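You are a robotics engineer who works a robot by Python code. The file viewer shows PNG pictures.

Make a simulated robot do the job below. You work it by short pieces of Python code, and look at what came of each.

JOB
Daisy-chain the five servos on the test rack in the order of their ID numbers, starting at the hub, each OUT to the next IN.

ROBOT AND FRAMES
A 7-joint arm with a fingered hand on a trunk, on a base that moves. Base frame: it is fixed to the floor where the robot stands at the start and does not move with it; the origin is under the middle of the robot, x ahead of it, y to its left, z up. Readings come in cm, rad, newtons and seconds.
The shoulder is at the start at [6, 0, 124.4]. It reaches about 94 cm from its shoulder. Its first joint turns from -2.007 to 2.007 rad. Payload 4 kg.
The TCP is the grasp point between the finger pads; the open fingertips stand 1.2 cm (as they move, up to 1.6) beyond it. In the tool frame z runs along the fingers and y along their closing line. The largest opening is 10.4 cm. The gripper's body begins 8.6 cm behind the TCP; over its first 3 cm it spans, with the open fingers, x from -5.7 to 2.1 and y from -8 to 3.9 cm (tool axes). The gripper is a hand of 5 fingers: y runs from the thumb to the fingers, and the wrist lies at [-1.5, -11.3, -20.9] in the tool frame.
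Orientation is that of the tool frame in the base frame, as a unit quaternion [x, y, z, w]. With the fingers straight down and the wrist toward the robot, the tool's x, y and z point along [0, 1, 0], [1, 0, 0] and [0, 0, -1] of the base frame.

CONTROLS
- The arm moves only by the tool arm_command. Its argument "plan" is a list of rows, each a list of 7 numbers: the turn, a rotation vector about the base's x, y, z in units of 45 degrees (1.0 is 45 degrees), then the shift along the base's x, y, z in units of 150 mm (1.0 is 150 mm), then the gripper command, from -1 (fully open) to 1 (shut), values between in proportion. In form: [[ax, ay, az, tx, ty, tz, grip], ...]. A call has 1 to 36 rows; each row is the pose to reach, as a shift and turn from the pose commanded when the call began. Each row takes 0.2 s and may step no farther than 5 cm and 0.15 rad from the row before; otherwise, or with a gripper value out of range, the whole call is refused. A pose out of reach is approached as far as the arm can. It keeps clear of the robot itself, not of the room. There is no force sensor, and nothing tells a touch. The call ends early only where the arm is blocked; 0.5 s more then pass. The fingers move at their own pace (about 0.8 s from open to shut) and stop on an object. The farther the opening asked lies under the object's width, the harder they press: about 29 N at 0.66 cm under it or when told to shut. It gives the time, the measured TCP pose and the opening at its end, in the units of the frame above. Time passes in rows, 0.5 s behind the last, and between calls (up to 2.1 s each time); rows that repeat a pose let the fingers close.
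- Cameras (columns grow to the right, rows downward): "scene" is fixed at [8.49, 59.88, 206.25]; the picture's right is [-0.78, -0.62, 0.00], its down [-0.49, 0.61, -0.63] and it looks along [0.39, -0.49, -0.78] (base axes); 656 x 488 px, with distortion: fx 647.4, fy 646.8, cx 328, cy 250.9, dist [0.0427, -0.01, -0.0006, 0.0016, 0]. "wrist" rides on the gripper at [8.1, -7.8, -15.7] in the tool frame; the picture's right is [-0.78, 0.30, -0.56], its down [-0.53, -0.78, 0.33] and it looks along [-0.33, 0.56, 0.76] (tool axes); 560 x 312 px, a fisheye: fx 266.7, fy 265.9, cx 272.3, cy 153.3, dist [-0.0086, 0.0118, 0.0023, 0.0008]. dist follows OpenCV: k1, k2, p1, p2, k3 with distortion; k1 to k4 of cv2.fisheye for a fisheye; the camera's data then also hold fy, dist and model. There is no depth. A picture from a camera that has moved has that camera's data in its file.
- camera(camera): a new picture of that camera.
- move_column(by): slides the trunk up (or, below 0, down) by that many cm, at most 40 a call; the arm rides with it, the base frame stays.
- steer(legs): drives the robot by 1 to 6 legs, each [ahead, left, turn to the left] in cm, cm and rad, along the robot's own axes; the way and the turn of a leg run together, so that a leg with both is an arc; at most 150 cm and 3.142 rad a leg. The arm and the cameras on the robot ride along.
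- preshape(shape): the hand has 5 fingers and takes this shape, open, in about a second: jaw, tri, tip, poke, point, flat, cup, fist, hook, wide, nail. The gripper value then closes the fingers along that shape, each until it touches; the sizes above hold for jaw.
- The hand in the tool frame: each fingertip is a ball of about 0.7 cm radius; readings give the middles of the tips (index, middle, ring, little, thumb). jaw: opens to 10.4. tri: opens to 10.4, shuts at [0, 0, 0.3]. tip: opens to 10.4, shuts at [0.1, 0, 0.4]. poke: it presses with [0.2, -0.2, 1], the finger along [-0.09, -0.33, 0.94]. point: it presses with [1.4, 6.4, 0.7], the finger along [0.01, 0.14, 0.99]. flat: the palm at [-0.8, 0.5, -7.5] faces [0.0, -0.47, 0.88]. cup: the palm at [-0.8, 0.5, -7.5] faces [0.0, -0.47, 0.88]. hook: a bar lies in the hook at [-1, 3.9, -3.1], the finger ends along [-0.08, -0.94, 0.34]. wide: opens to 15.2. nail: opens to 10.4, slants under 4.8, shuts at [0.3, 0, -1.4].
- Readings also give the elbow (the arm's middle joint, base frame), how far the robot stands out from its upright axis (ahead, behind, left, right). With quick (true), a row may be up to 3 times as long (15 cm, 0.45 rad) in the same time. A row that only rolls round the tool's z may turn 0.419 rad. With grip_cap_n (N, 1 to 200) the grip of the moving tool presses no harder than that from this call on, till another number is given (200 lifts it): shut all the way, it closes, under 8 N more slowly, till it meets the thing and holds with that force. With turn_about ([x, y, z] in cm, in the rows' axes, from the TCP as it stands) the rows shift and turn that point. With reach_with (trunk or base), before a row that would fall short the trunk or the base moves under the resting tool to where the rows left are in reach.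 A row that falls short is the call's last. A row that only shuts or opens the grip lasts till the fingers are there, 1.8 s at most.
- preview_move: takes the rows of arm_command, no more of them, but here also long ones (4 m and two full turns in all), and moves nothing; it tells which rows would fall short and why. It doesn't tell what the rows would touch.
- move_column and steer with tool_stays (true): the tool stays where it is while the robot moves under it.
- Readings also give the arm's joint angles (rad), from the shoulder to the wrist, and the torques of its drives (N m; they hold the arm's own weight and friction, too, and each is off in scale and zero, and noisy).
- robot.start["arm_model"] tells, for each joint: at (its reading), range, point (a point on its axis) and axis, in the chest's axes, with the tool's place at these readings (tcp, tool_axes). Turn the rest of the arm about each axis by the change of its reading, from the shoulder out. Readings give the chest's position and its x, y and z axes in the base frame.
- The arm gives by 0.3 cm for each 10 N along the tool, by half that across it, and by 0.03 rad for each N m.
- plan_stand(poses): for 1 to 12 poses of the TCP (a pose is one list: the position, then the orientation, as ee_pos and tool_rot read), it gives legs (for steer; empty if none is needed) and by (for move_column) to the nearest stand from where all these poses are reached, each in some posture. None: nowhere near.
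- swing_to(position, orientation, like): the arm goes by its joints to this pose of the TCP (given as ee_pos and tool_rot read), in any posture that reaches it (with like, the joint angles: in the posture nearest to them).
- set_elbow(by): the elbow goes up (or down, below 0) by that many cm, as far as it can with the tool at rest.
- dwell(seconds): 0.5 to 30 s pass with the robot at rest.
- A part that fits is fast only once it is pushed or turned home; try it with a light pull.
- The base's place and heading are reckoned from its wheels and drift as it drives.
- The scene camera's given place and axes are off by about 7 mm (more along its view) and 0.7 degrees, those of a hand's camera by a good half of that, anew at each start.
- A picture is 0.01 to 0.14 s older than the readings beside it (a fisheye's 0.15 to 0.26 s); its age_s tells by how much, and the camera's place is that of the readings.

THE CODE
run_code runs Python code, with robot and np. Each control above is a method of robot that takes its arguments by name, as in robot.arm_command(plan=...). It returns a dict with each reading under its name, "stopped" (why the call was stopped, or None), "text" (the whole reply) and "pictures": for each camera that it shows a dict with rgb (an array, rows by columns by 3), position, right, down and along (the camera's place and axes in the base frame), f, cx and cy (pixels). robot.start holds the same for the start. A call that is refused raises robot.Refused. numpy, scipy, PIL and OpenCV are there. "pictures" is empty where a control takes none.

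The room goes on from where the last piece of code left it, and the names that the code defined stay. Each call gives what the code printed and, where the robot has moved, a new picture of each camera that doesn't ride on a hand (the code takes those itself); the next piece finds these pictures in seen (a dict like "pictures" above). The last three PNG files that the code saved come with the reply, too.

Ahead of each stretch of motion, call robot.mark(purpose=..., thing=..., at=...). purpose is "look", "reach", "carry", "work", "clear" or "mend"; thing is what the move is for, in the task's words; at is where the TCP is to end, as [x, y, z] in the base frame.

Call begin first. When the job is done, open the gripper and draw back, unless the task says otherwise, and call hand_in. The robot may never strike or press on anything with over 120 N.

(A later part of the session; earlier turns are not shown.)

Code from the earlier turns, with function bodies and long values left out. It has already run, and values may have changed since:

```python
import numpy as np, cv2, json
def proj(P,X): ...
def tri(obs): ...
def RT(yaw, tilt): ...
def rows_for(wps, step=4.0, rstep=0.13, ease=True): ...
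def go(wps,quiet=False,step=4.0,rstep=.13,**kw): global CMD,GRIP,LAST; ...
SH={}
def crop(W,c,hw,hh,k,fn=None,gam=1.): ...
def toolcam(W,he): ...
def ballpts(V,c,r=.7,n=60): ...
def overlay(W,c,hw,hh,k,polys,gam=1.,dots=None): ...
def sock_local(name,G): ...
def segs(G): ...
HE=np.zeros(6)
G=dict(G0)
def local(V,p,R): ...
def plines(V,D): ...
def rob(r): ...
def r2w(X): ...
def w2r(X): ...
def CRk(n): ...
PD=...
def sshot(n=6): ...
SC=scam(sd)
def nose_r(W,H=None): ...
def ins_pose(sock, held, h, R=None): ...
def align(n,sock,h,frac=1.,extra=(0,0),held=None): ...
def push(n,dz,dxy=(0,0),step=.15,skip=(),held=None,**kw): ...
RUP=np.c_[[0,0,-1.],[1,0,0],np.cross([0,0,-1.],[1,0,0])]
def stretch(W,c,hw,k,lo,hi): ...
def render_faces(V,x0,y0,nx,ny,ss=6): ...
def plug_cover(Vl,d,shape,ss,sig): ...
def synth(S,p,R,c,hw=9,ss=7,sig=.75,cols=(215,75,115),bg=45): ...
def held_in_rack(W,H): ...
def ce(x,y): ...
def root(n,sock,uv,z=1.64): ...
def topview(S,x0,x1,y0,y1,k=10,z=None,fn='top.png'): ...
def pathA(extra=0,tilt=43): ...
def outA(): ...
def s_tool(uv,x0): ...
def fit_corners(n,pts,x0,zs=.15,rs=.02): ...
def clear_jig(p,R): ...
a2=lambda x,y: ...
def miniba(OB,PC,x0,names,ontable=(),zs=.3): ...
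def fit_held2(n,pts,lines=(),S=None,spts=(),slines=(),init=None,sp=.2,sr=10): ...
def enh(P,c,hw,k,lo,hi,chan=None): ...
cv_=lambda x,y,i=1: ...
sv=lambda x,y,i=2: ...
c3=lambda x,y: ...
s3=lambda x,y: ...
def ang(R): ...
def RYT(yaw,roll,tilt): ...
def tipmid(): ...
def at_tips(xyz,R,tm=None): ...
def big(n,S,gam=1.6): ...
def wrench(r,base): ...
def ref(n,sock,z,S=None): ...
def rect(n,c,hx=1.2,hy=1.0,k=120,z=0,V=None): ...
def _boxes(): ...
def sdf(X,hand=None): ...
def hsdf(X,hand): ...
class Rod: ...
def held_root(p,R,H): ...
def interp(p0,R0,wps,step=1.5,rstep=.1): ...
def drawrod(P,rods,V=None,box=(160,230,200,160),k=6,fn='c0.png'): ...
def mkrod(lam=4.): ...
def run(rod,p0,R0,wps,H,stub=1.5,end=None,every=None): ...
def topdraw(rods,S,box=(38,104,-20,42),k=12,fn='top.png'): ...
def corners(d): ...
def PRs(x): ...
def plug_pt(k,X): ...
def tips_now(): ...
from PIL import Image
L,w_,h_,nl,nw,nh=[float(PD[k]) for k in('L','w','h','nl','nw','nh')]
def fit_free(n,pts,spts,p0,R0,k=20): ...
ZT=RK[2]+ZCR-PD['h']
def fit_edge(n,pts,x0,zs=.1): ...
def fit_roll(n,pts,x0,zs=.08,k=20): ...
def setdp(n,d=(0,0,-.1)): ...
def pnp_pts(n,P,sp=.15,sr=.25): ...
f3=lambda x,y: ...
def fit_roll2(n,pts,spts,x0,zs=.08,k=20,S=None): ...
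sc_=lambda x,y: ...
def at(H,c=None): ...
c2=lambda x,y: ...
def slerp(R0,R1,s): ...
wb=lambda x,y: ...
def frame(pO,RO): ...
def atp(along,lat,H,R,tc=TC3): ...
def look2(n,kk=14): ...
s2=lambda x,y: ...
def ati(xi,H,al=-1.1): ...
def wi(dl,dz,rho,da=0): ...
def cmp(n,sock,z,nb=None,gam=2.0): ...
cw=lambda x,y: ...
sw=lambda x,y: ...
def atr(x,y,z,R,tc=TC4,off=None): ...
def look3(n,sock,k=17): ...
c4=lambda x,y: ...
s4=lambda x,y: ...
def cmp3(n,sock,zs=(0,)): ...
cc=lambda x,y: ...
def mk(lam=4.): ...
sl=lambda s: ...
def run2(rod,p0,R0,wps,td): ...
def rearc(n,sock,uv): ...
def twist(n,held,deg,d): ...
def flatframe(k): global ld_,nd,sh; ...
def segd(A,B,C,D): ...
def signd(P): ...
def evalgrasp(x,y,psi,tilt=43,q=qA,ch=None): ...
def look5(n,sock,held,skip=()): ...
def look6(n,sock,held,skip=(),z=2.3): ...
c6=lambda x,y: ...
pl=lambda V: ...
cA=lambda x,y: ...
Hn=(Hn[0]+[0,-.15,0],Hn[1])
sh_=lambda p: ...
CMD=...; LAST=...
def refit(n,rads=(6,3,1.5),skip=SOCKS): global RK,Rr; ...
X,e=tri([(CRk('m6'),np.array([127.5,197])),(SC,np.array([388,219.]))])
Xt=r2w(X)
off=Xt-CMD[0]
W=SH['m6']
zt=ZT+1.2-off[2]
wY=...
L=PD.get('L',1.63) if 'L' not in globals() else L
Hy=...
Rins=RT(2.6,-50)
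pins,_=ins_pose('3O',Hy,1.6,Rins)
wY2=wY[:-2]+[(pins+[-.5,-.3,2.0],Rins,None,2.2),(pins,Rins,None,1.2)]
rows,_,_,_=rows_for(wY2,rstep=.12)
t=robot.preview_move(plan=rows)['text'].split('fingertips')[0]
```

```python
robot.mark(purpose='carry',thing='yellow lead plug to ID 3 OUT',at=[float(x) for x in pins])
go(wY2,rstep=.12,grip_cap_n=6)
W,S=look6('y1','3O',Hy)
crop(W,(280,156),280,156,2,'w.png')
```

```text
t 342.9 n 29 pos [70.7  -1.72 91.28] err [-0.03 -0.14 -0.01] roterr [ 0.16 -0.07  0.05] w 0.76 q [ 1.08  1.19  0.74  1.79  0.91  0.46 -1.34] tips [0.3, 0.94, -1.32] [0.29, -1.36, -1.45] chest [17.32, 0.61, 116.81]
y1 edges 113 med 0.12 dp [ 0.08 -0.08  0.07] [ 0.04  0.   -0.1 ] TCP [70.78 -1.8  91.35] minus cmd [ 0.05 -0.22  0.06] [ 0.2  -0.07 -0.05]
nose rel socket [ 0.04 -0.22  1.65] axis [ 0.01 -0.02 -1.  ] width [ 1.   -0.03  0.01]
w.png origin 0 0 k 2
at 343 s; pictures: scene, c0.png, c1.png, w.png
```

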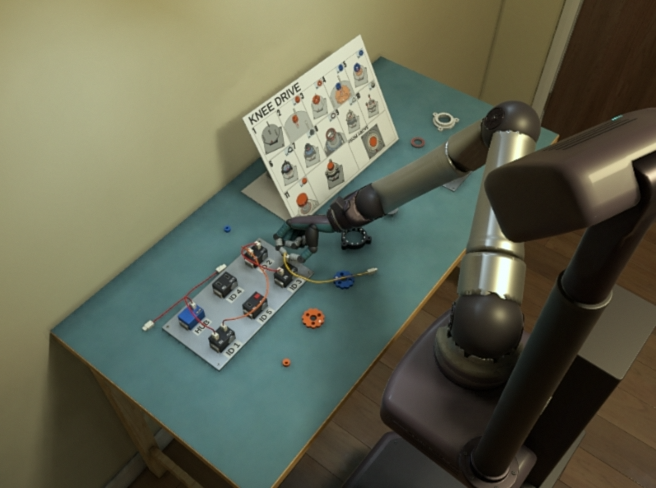

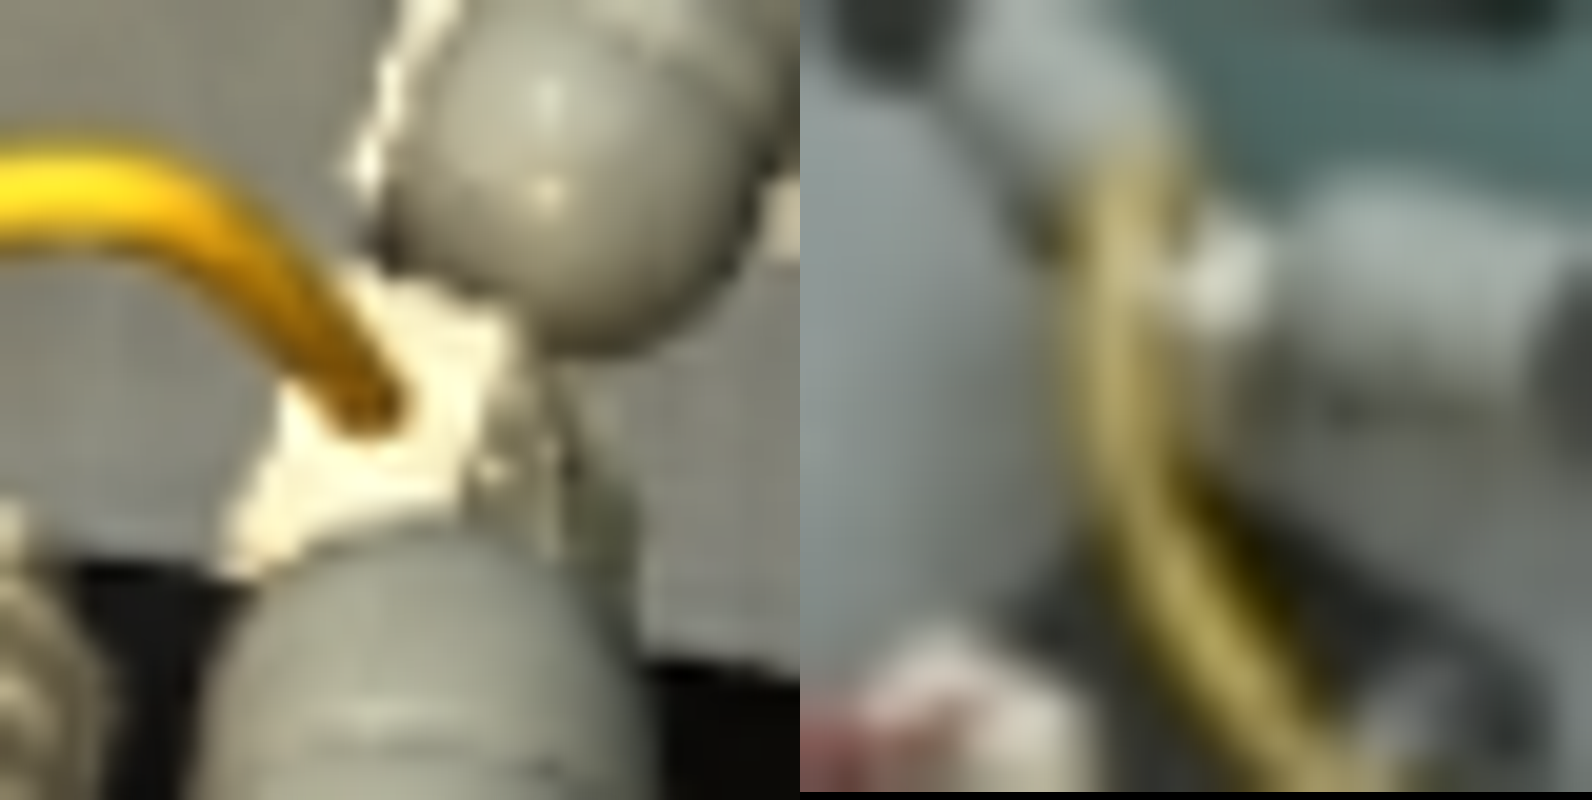

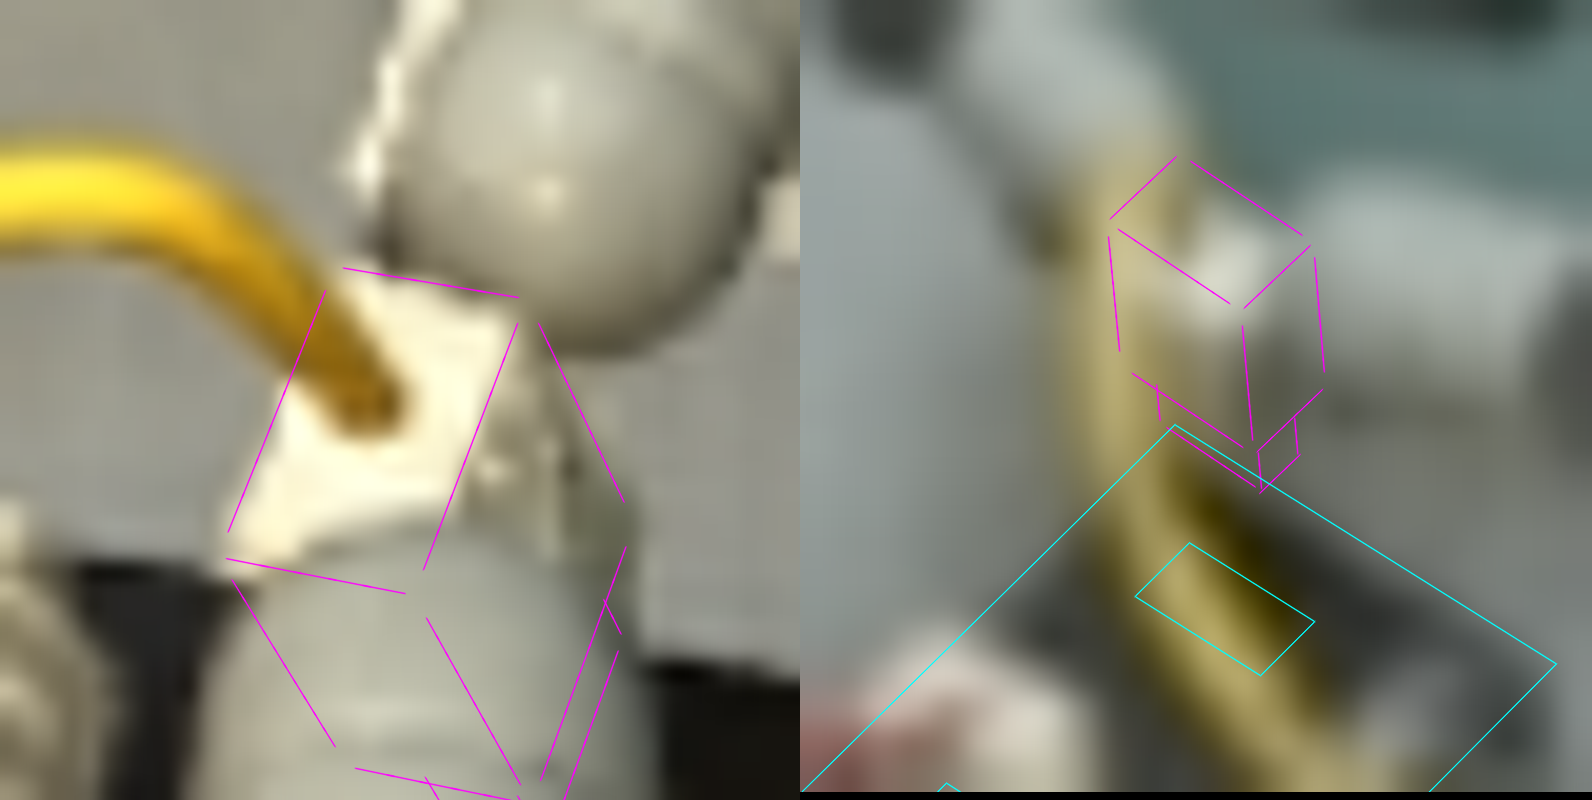

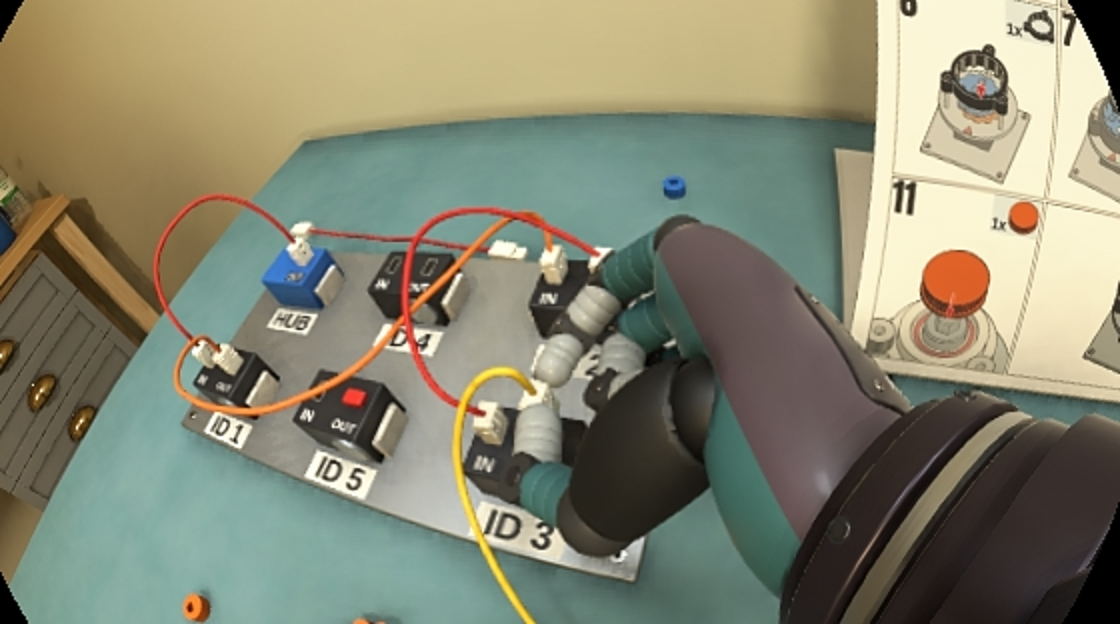

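```python
Hy1=fit_held2('y1',[((-L,w_,-h_),c6(337,262),.6),((-L,w_,h_),c6(520,312),.5),((-L,-w_,-h_),c6(220,568),.5),((0,w_,h_),c6(640,520),.9)],S=S,spts=[((-L,-w_,-h_),s3(1240,335),.6)],init=Hy)
print(Hy1,nose_r(W,Hy1)[0]-sock_local('3O',G))
t=w2r(W['vp']+W['tips']@W['vR'].T)
pr=w2r(W['vp']+W['vR']@Hy1[0]);Rp=nose_r(W,Hy1)[1]
b=overlay(S,W['so']+12,22,22,18,plines(local(SC,pr,Rp),PD)+plines(local(SC,sock_local('3I',G),RUP),PD)+[ballpts(SC,x) for x in t[[0,4]]]+[(proj(SC,[a_,b_]),(0,255,255)) for a_,b_,t_,_,_ in segs(G) if t_!='plate'],gam=.7)
Image.fromarray(np.hstack([np.array(crop(S,W['so']+12,22,22,18,gam=.7)),b])).save('c0.png')
```

```text
res [-0.1  0.8  0.5 -0.4 -0.4 -0.1 -0.  -0.3 -0.2 -0.6]
rot(roll,pitch,yaw) [ 1.42 -0.21  2.62] sd [0.07 0.08 0.12] [2.3  2.65 2.5 ]
in rack: shoulder [ -4.39 -11.99   2.31] nose tip [ -4.36 -12.01   1.58] axis [ 0.05 -0.02 -1.  ] width dir [ 1.   -0.05  0.05]
tips in plug [-1.35  1.18  0.19 -1.54 -1.1   0.42]
(array([-0.64, -0.16, -0.25]), array([[-0.78,  0.01, -0.62],
       [ 0.05,  1.  , -0.06],
       [ 0.62, -0.07, -0.78]])) [ 0.14 -0.21  1.58]
at 343 s; pictures: c1.png, c0.png
```

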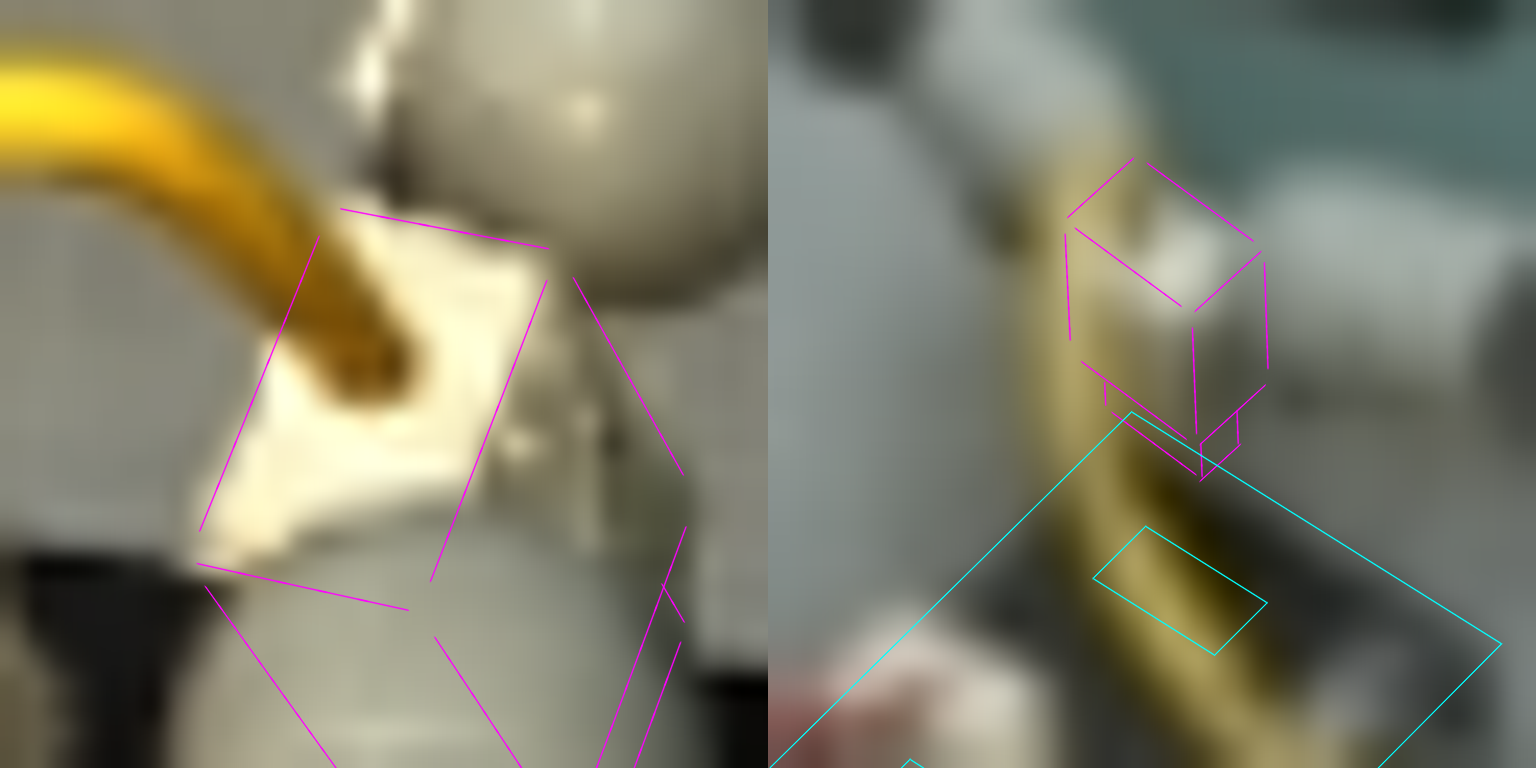

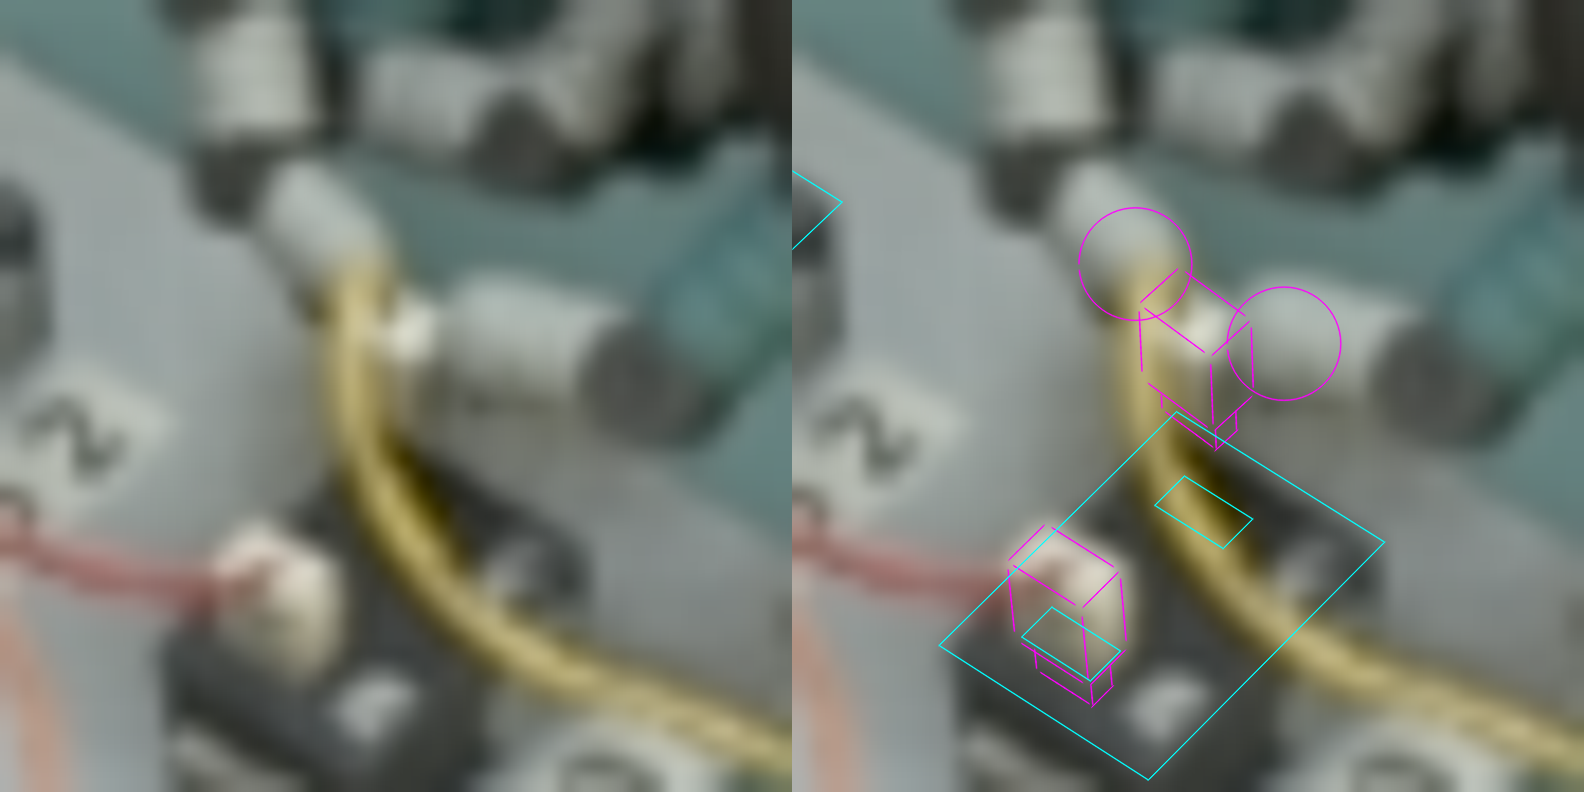

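```python
p,R=align('y1','3O',.25,.6)
robot.mark(purpose='work',thing='yellow lead plug into ID 3 OUT',at=[float(x) for x in p-[0,0,1.0]])
go([(p+[0,0,.5],R,None,.5),(p,R,None,.25)],grip_cap_n=8)
TQ=np.array(LAST['joint torques'])
W,S=look6('y2','3O',Hy1,z=1.6)
```

```text
turn [0.64 1.84 1.78] nose shift [-0.15  0.2  -1.33]
t 344.3 n 4 pos [70.61 -1.55 89.95] err [ 0.02 -0.17 -0.01] roterr [ 0.2  -0.11 -0.19] w 0.78 q [ 1.03  1.21  0.7   1.75  0.88  0.5  -1.29] tips [0.43, 0.95, -1.37] [0.26, -1.45, -1.45] chest [17.33, 0.61, 116.81]
y2 edges 106 med 0.14 dp [ 0.06 -0.01 -0.01] [ 0.02  0.05 -0.08] TCP [70.67 -1.56 89.94] minus cmd [ 0.08 -0.18 -0.02] [ 0.22 -0.06 -0.27]
nose rel socket [0.03 0.05 0.17] axis [ 0.02 -0.01 -1.  ] width [ 1.   -0.02  0.02]
at 344 s; pictures: scene, c0.png, c1.png
```

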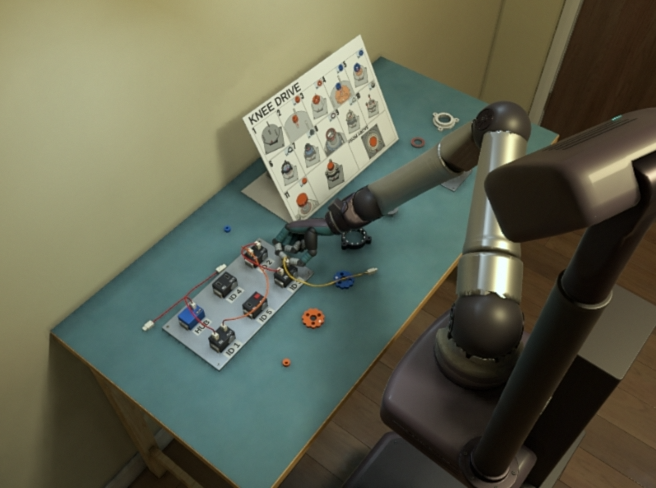

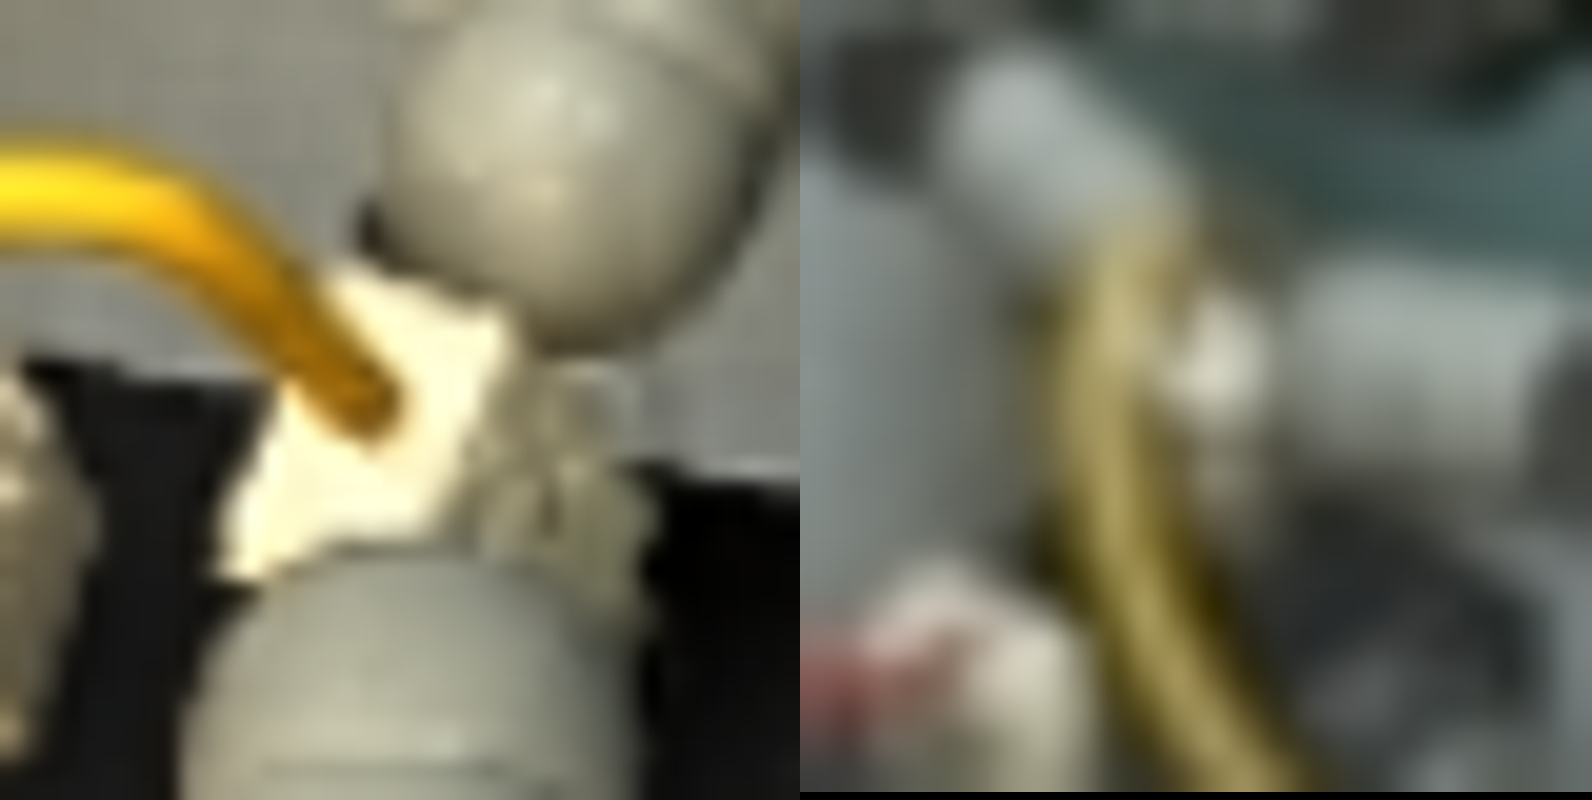

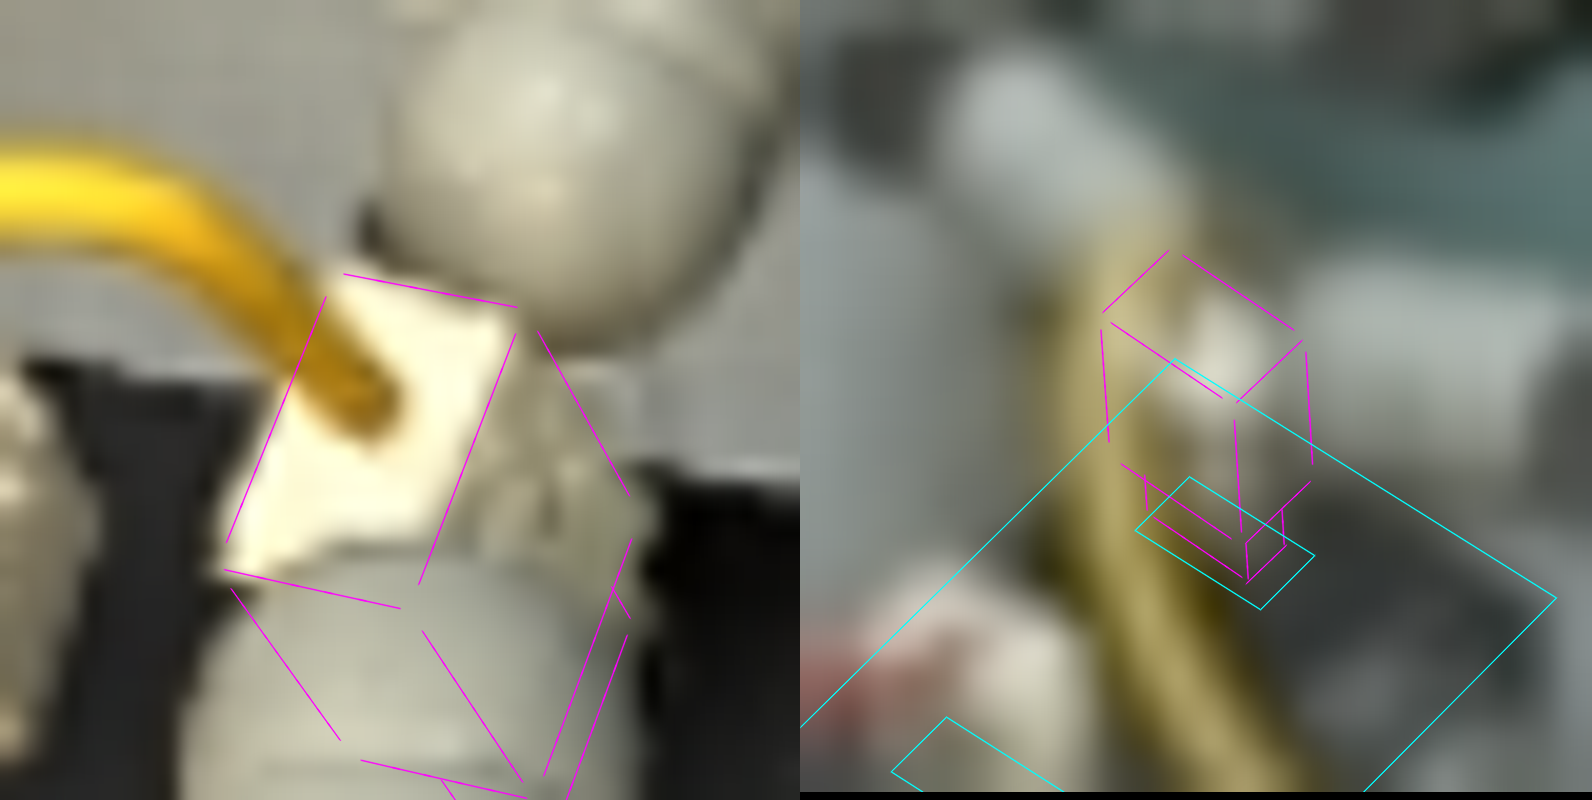

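```python
W,S=push('y3',.6,(-.03,.15),held=Hy1,grip_cap_n=8)
W['S']=sshot(12);W['so']=SH['y2']['so'];cmp('y3','3O',.5)
```

```text
t 346.0 n 5 pos [70.65 -1.36 89.59] err [ 0.09 -0.13  0.23] roterr [ 0.2  -0.11 -0.19] w 0.79 q [ 1.03  1.22  0.7   1.74  0.87  0.5  -1.3 ] tips [0.43, 0.95, -1.37] [0.31, -1.36, -1.45] chest [17.3, 0.6, 116.81]
F [2.99 0.19 2.65]
y3 edges 98 med 0.12 dp [ 0.04 -0.15 -0.01] [-0.02  0.03 -0.05] TCP [70.69 -1.51 89.58] minus cmd [ 0.13 -0.28  0.22] [ 0.18 -0.08 -0.24]
nose if unmoved in hand [ -4.45 -11.7   -0.19]
at 346 s; pictures: scene, c0.png, c1.png
```

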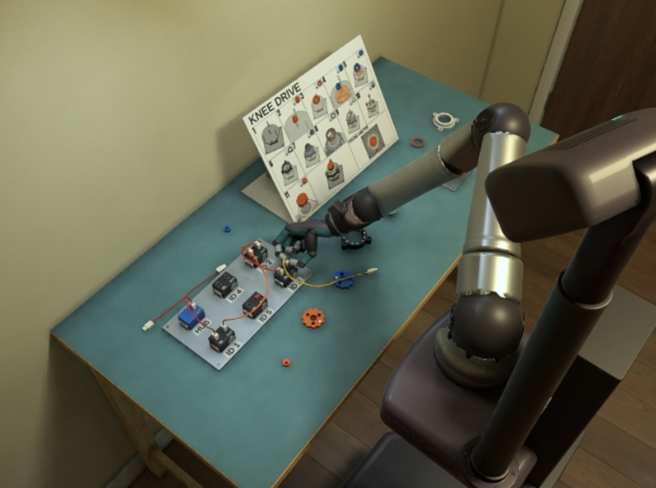

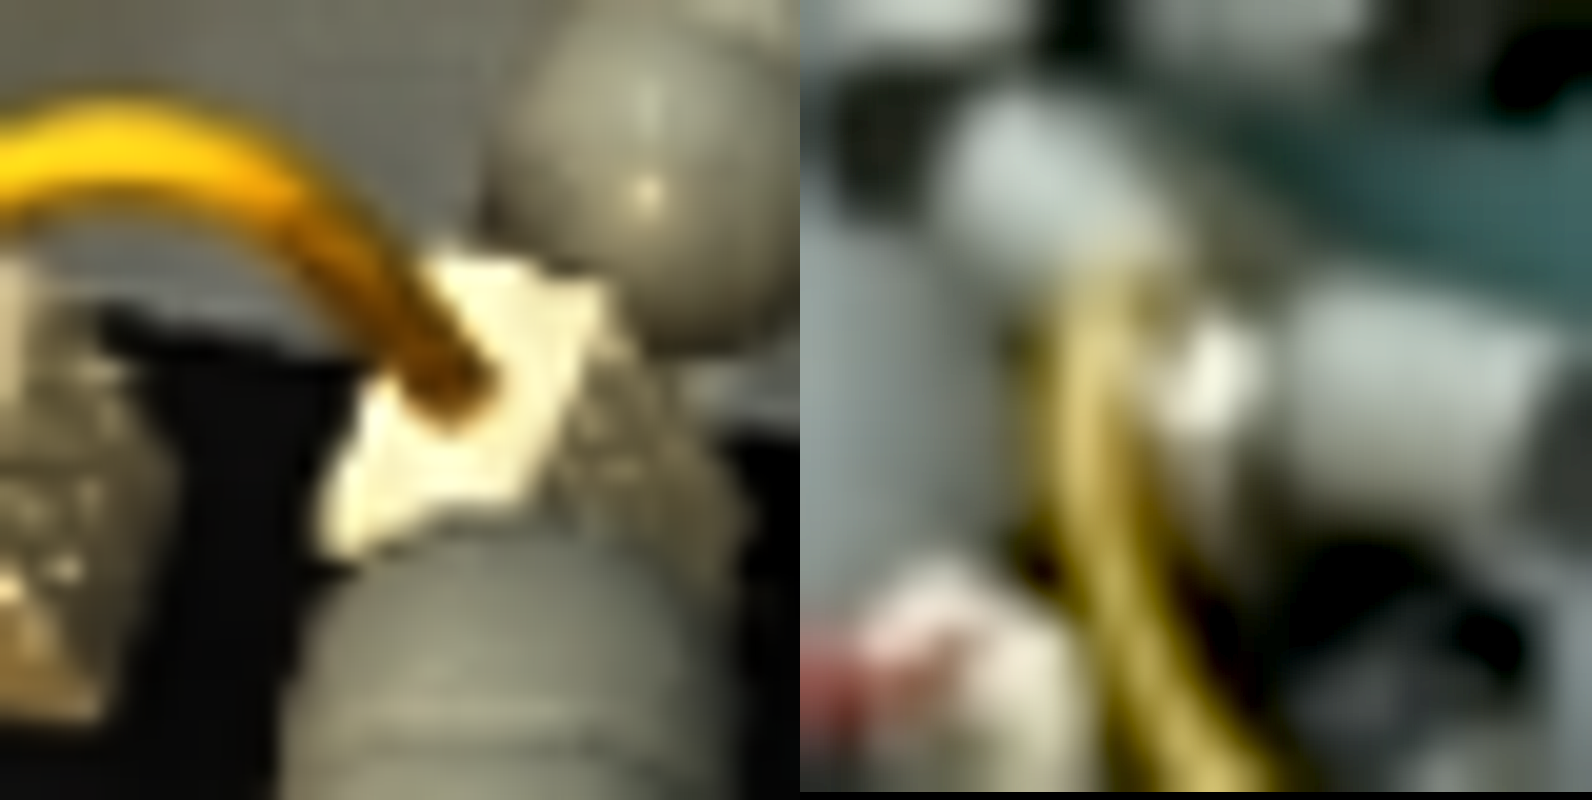

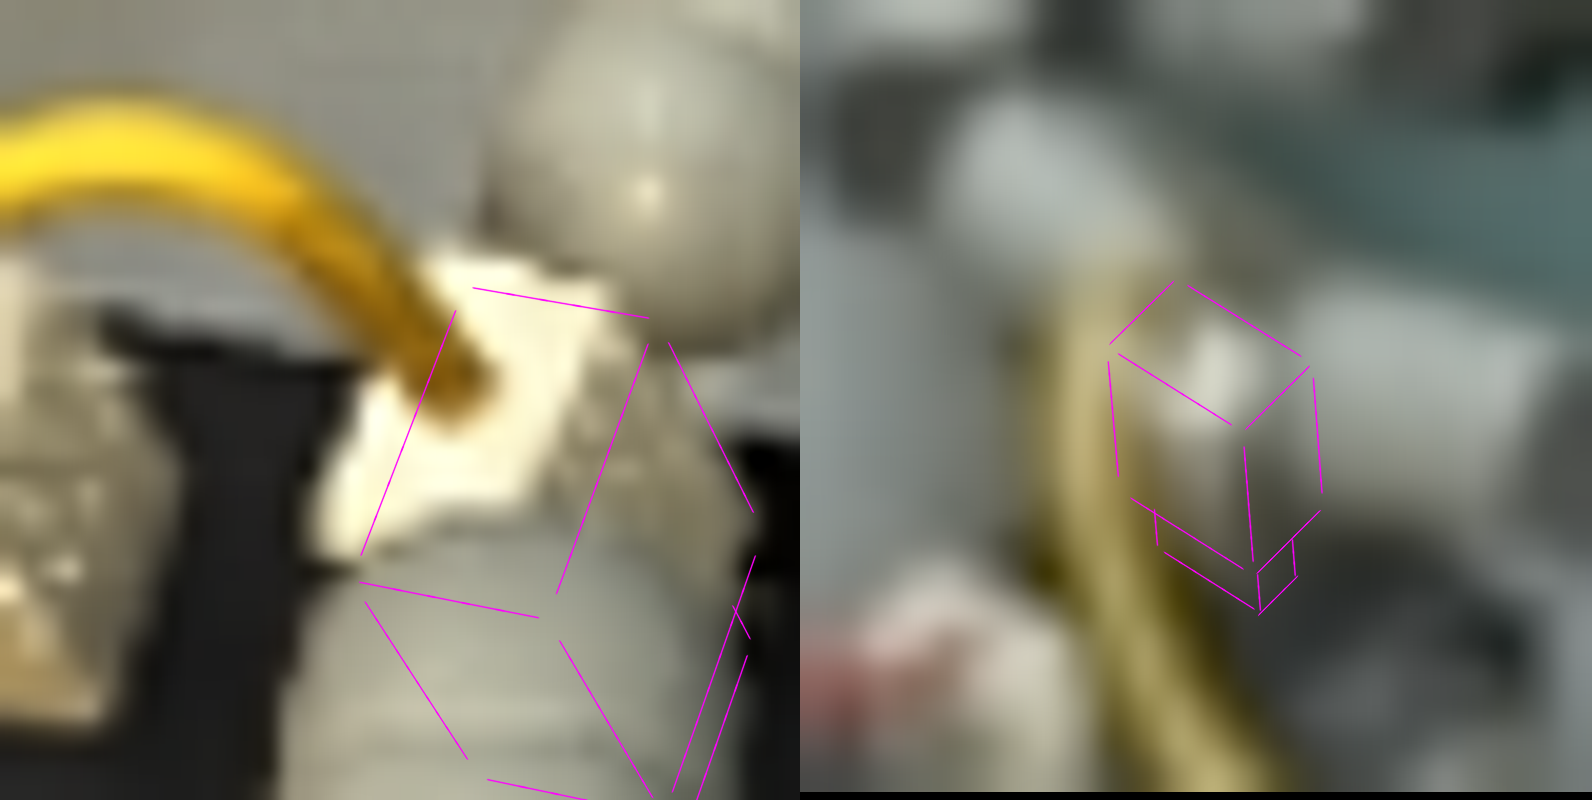

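```python
W,S=push('y4',.75,(-.1,.04),held=Hy1,grip_cap_n=13)
W['S']=sshot(12);W['so']=SH['y2']['so'];cmp('y4','3O',.2)
```

```text
t 347.6 n 6 pos [70.64 -1.45 88.91] err [ 0.18 -0.26  0.3 ] roterr [ 0.13 -0.18 -0.22] w 0.83 q [ 1.03  1.24  0.7   1.74  0.87  0.49 -1.31] tips [0.43, 0.95, -1.37] [0.35, -1.22, -1.6] chest [17.27, 0.58, 116.81]
F [-0.02 -1.17  6.52]
y4 edges 96 med 0.12 dp [-0.05 -0.03  0.08] [ 0.09  0.05 -0.15] TCP [70.59 -1.48 88.99] minus cmd [ 0.13 -0.29  0.38] [ 0.22 -0.13 -0.37]
nose if unmoved in hand [ -4.55 -11.67  -0.78]
at 348 s; pictures: scene, c0.png, c1.png
```

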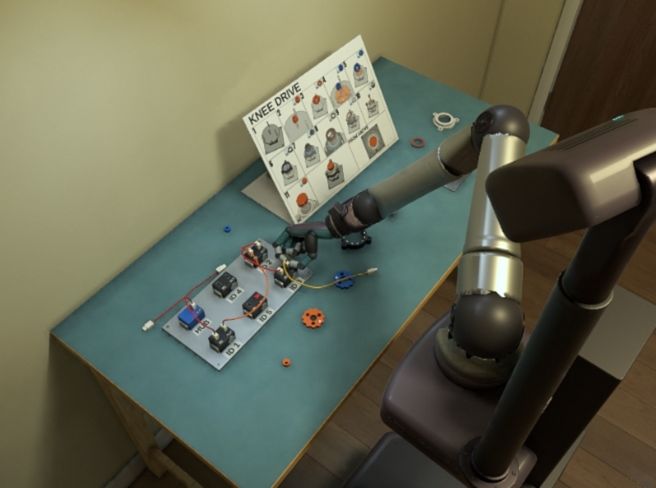

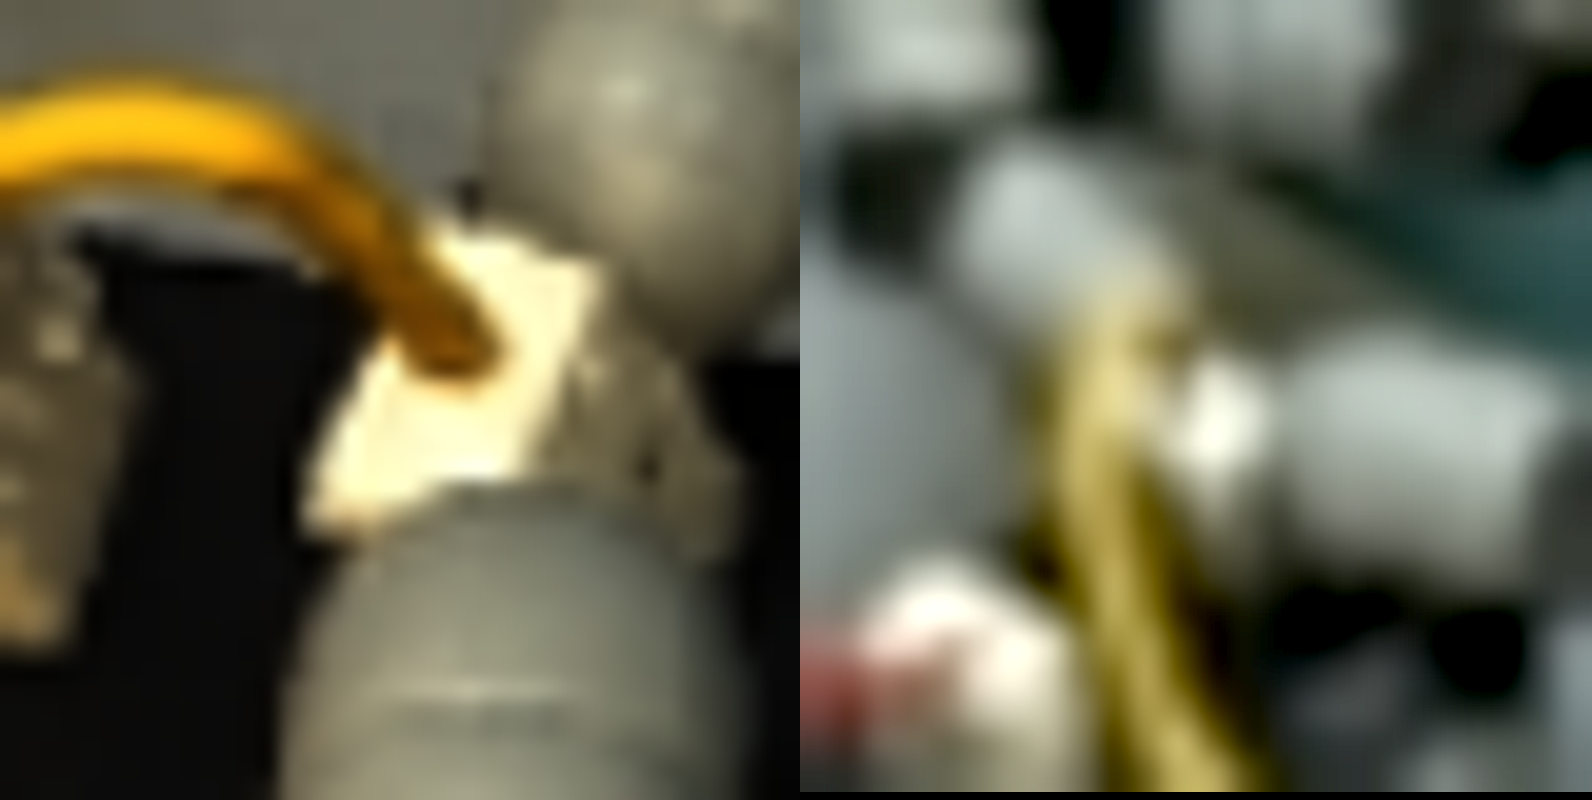

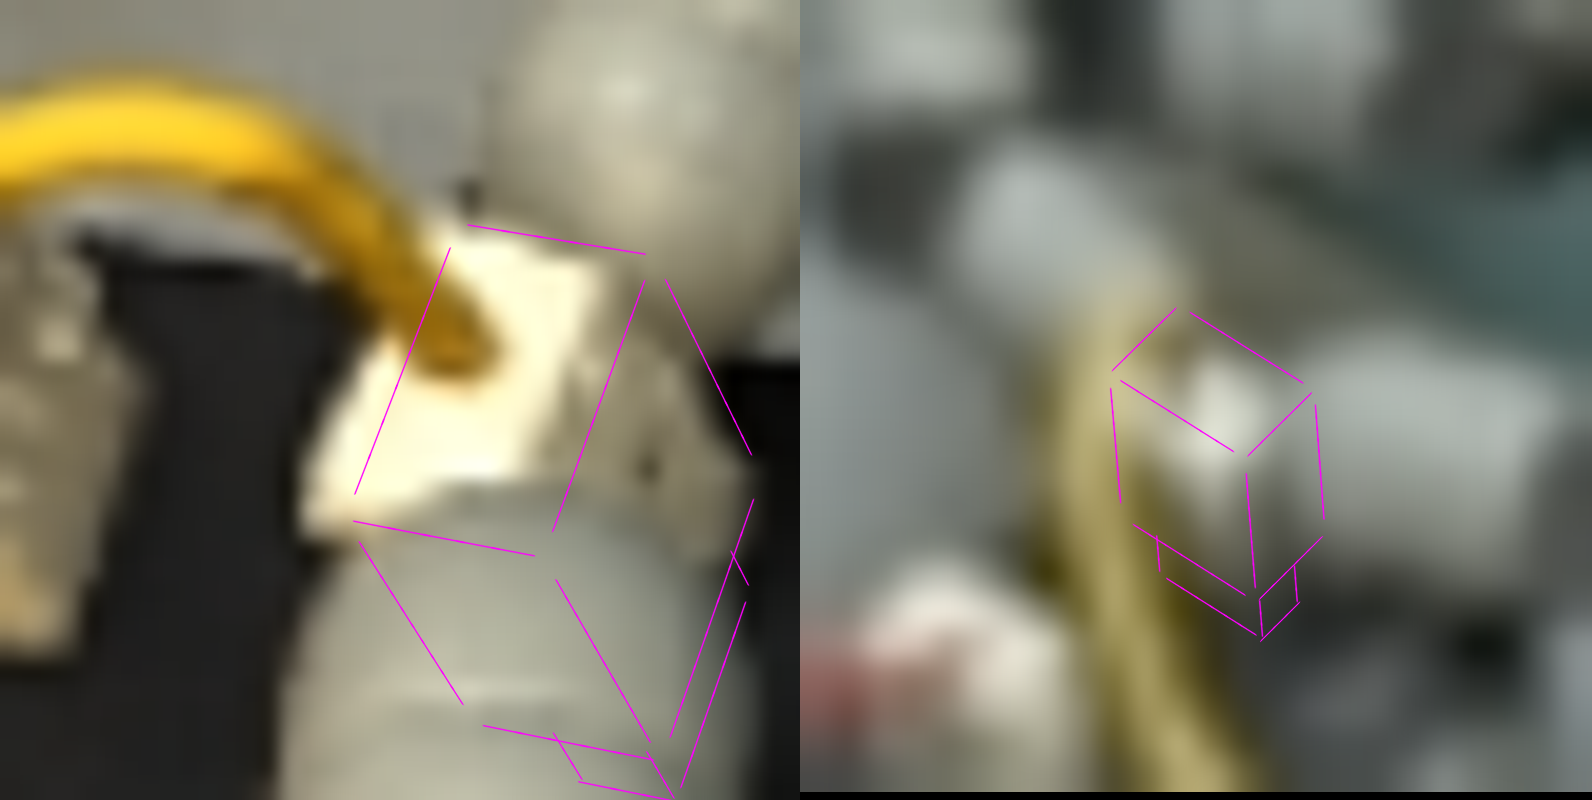

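```python
W,S=push('y5',.7,(-.03,-.06),held=Hy1,grip_cap_n=15)
W['S']=sshot(12);W['so']=SH['y2']['so'];cmp('y5','3O',0)
```

```text
t 348.8 n 5 pos [70.51 -1.53 88.56] err [ 0.08 -0.28  0.65] roterr [ 0.21 -0.4  -0.33] w 0.79 q [ 1.04  1.25  0.7   1.73  0.87  0.49 -1.32] tips [0.28, 1.03, -1.44] [0.45, -1.36, -1.58] chest [17.32, 0.45, 116.68]
F [-0.63 -3.1  14.32]
y5 edges 94 med 0.12 dp [ 0.09 -0.06  0.11] [ 0.08  0.12 -0.07] TCP [70.6  -1.59 88.67] minus cmd [ 0.18 -0.33  0.75] [ 0.29 -0.28 -0.4 ]
nose if unmoved in hand [ -4.53 -11.77  -1.1 ]
at 349 s; pictures: scene, c0.png, c1.png
```

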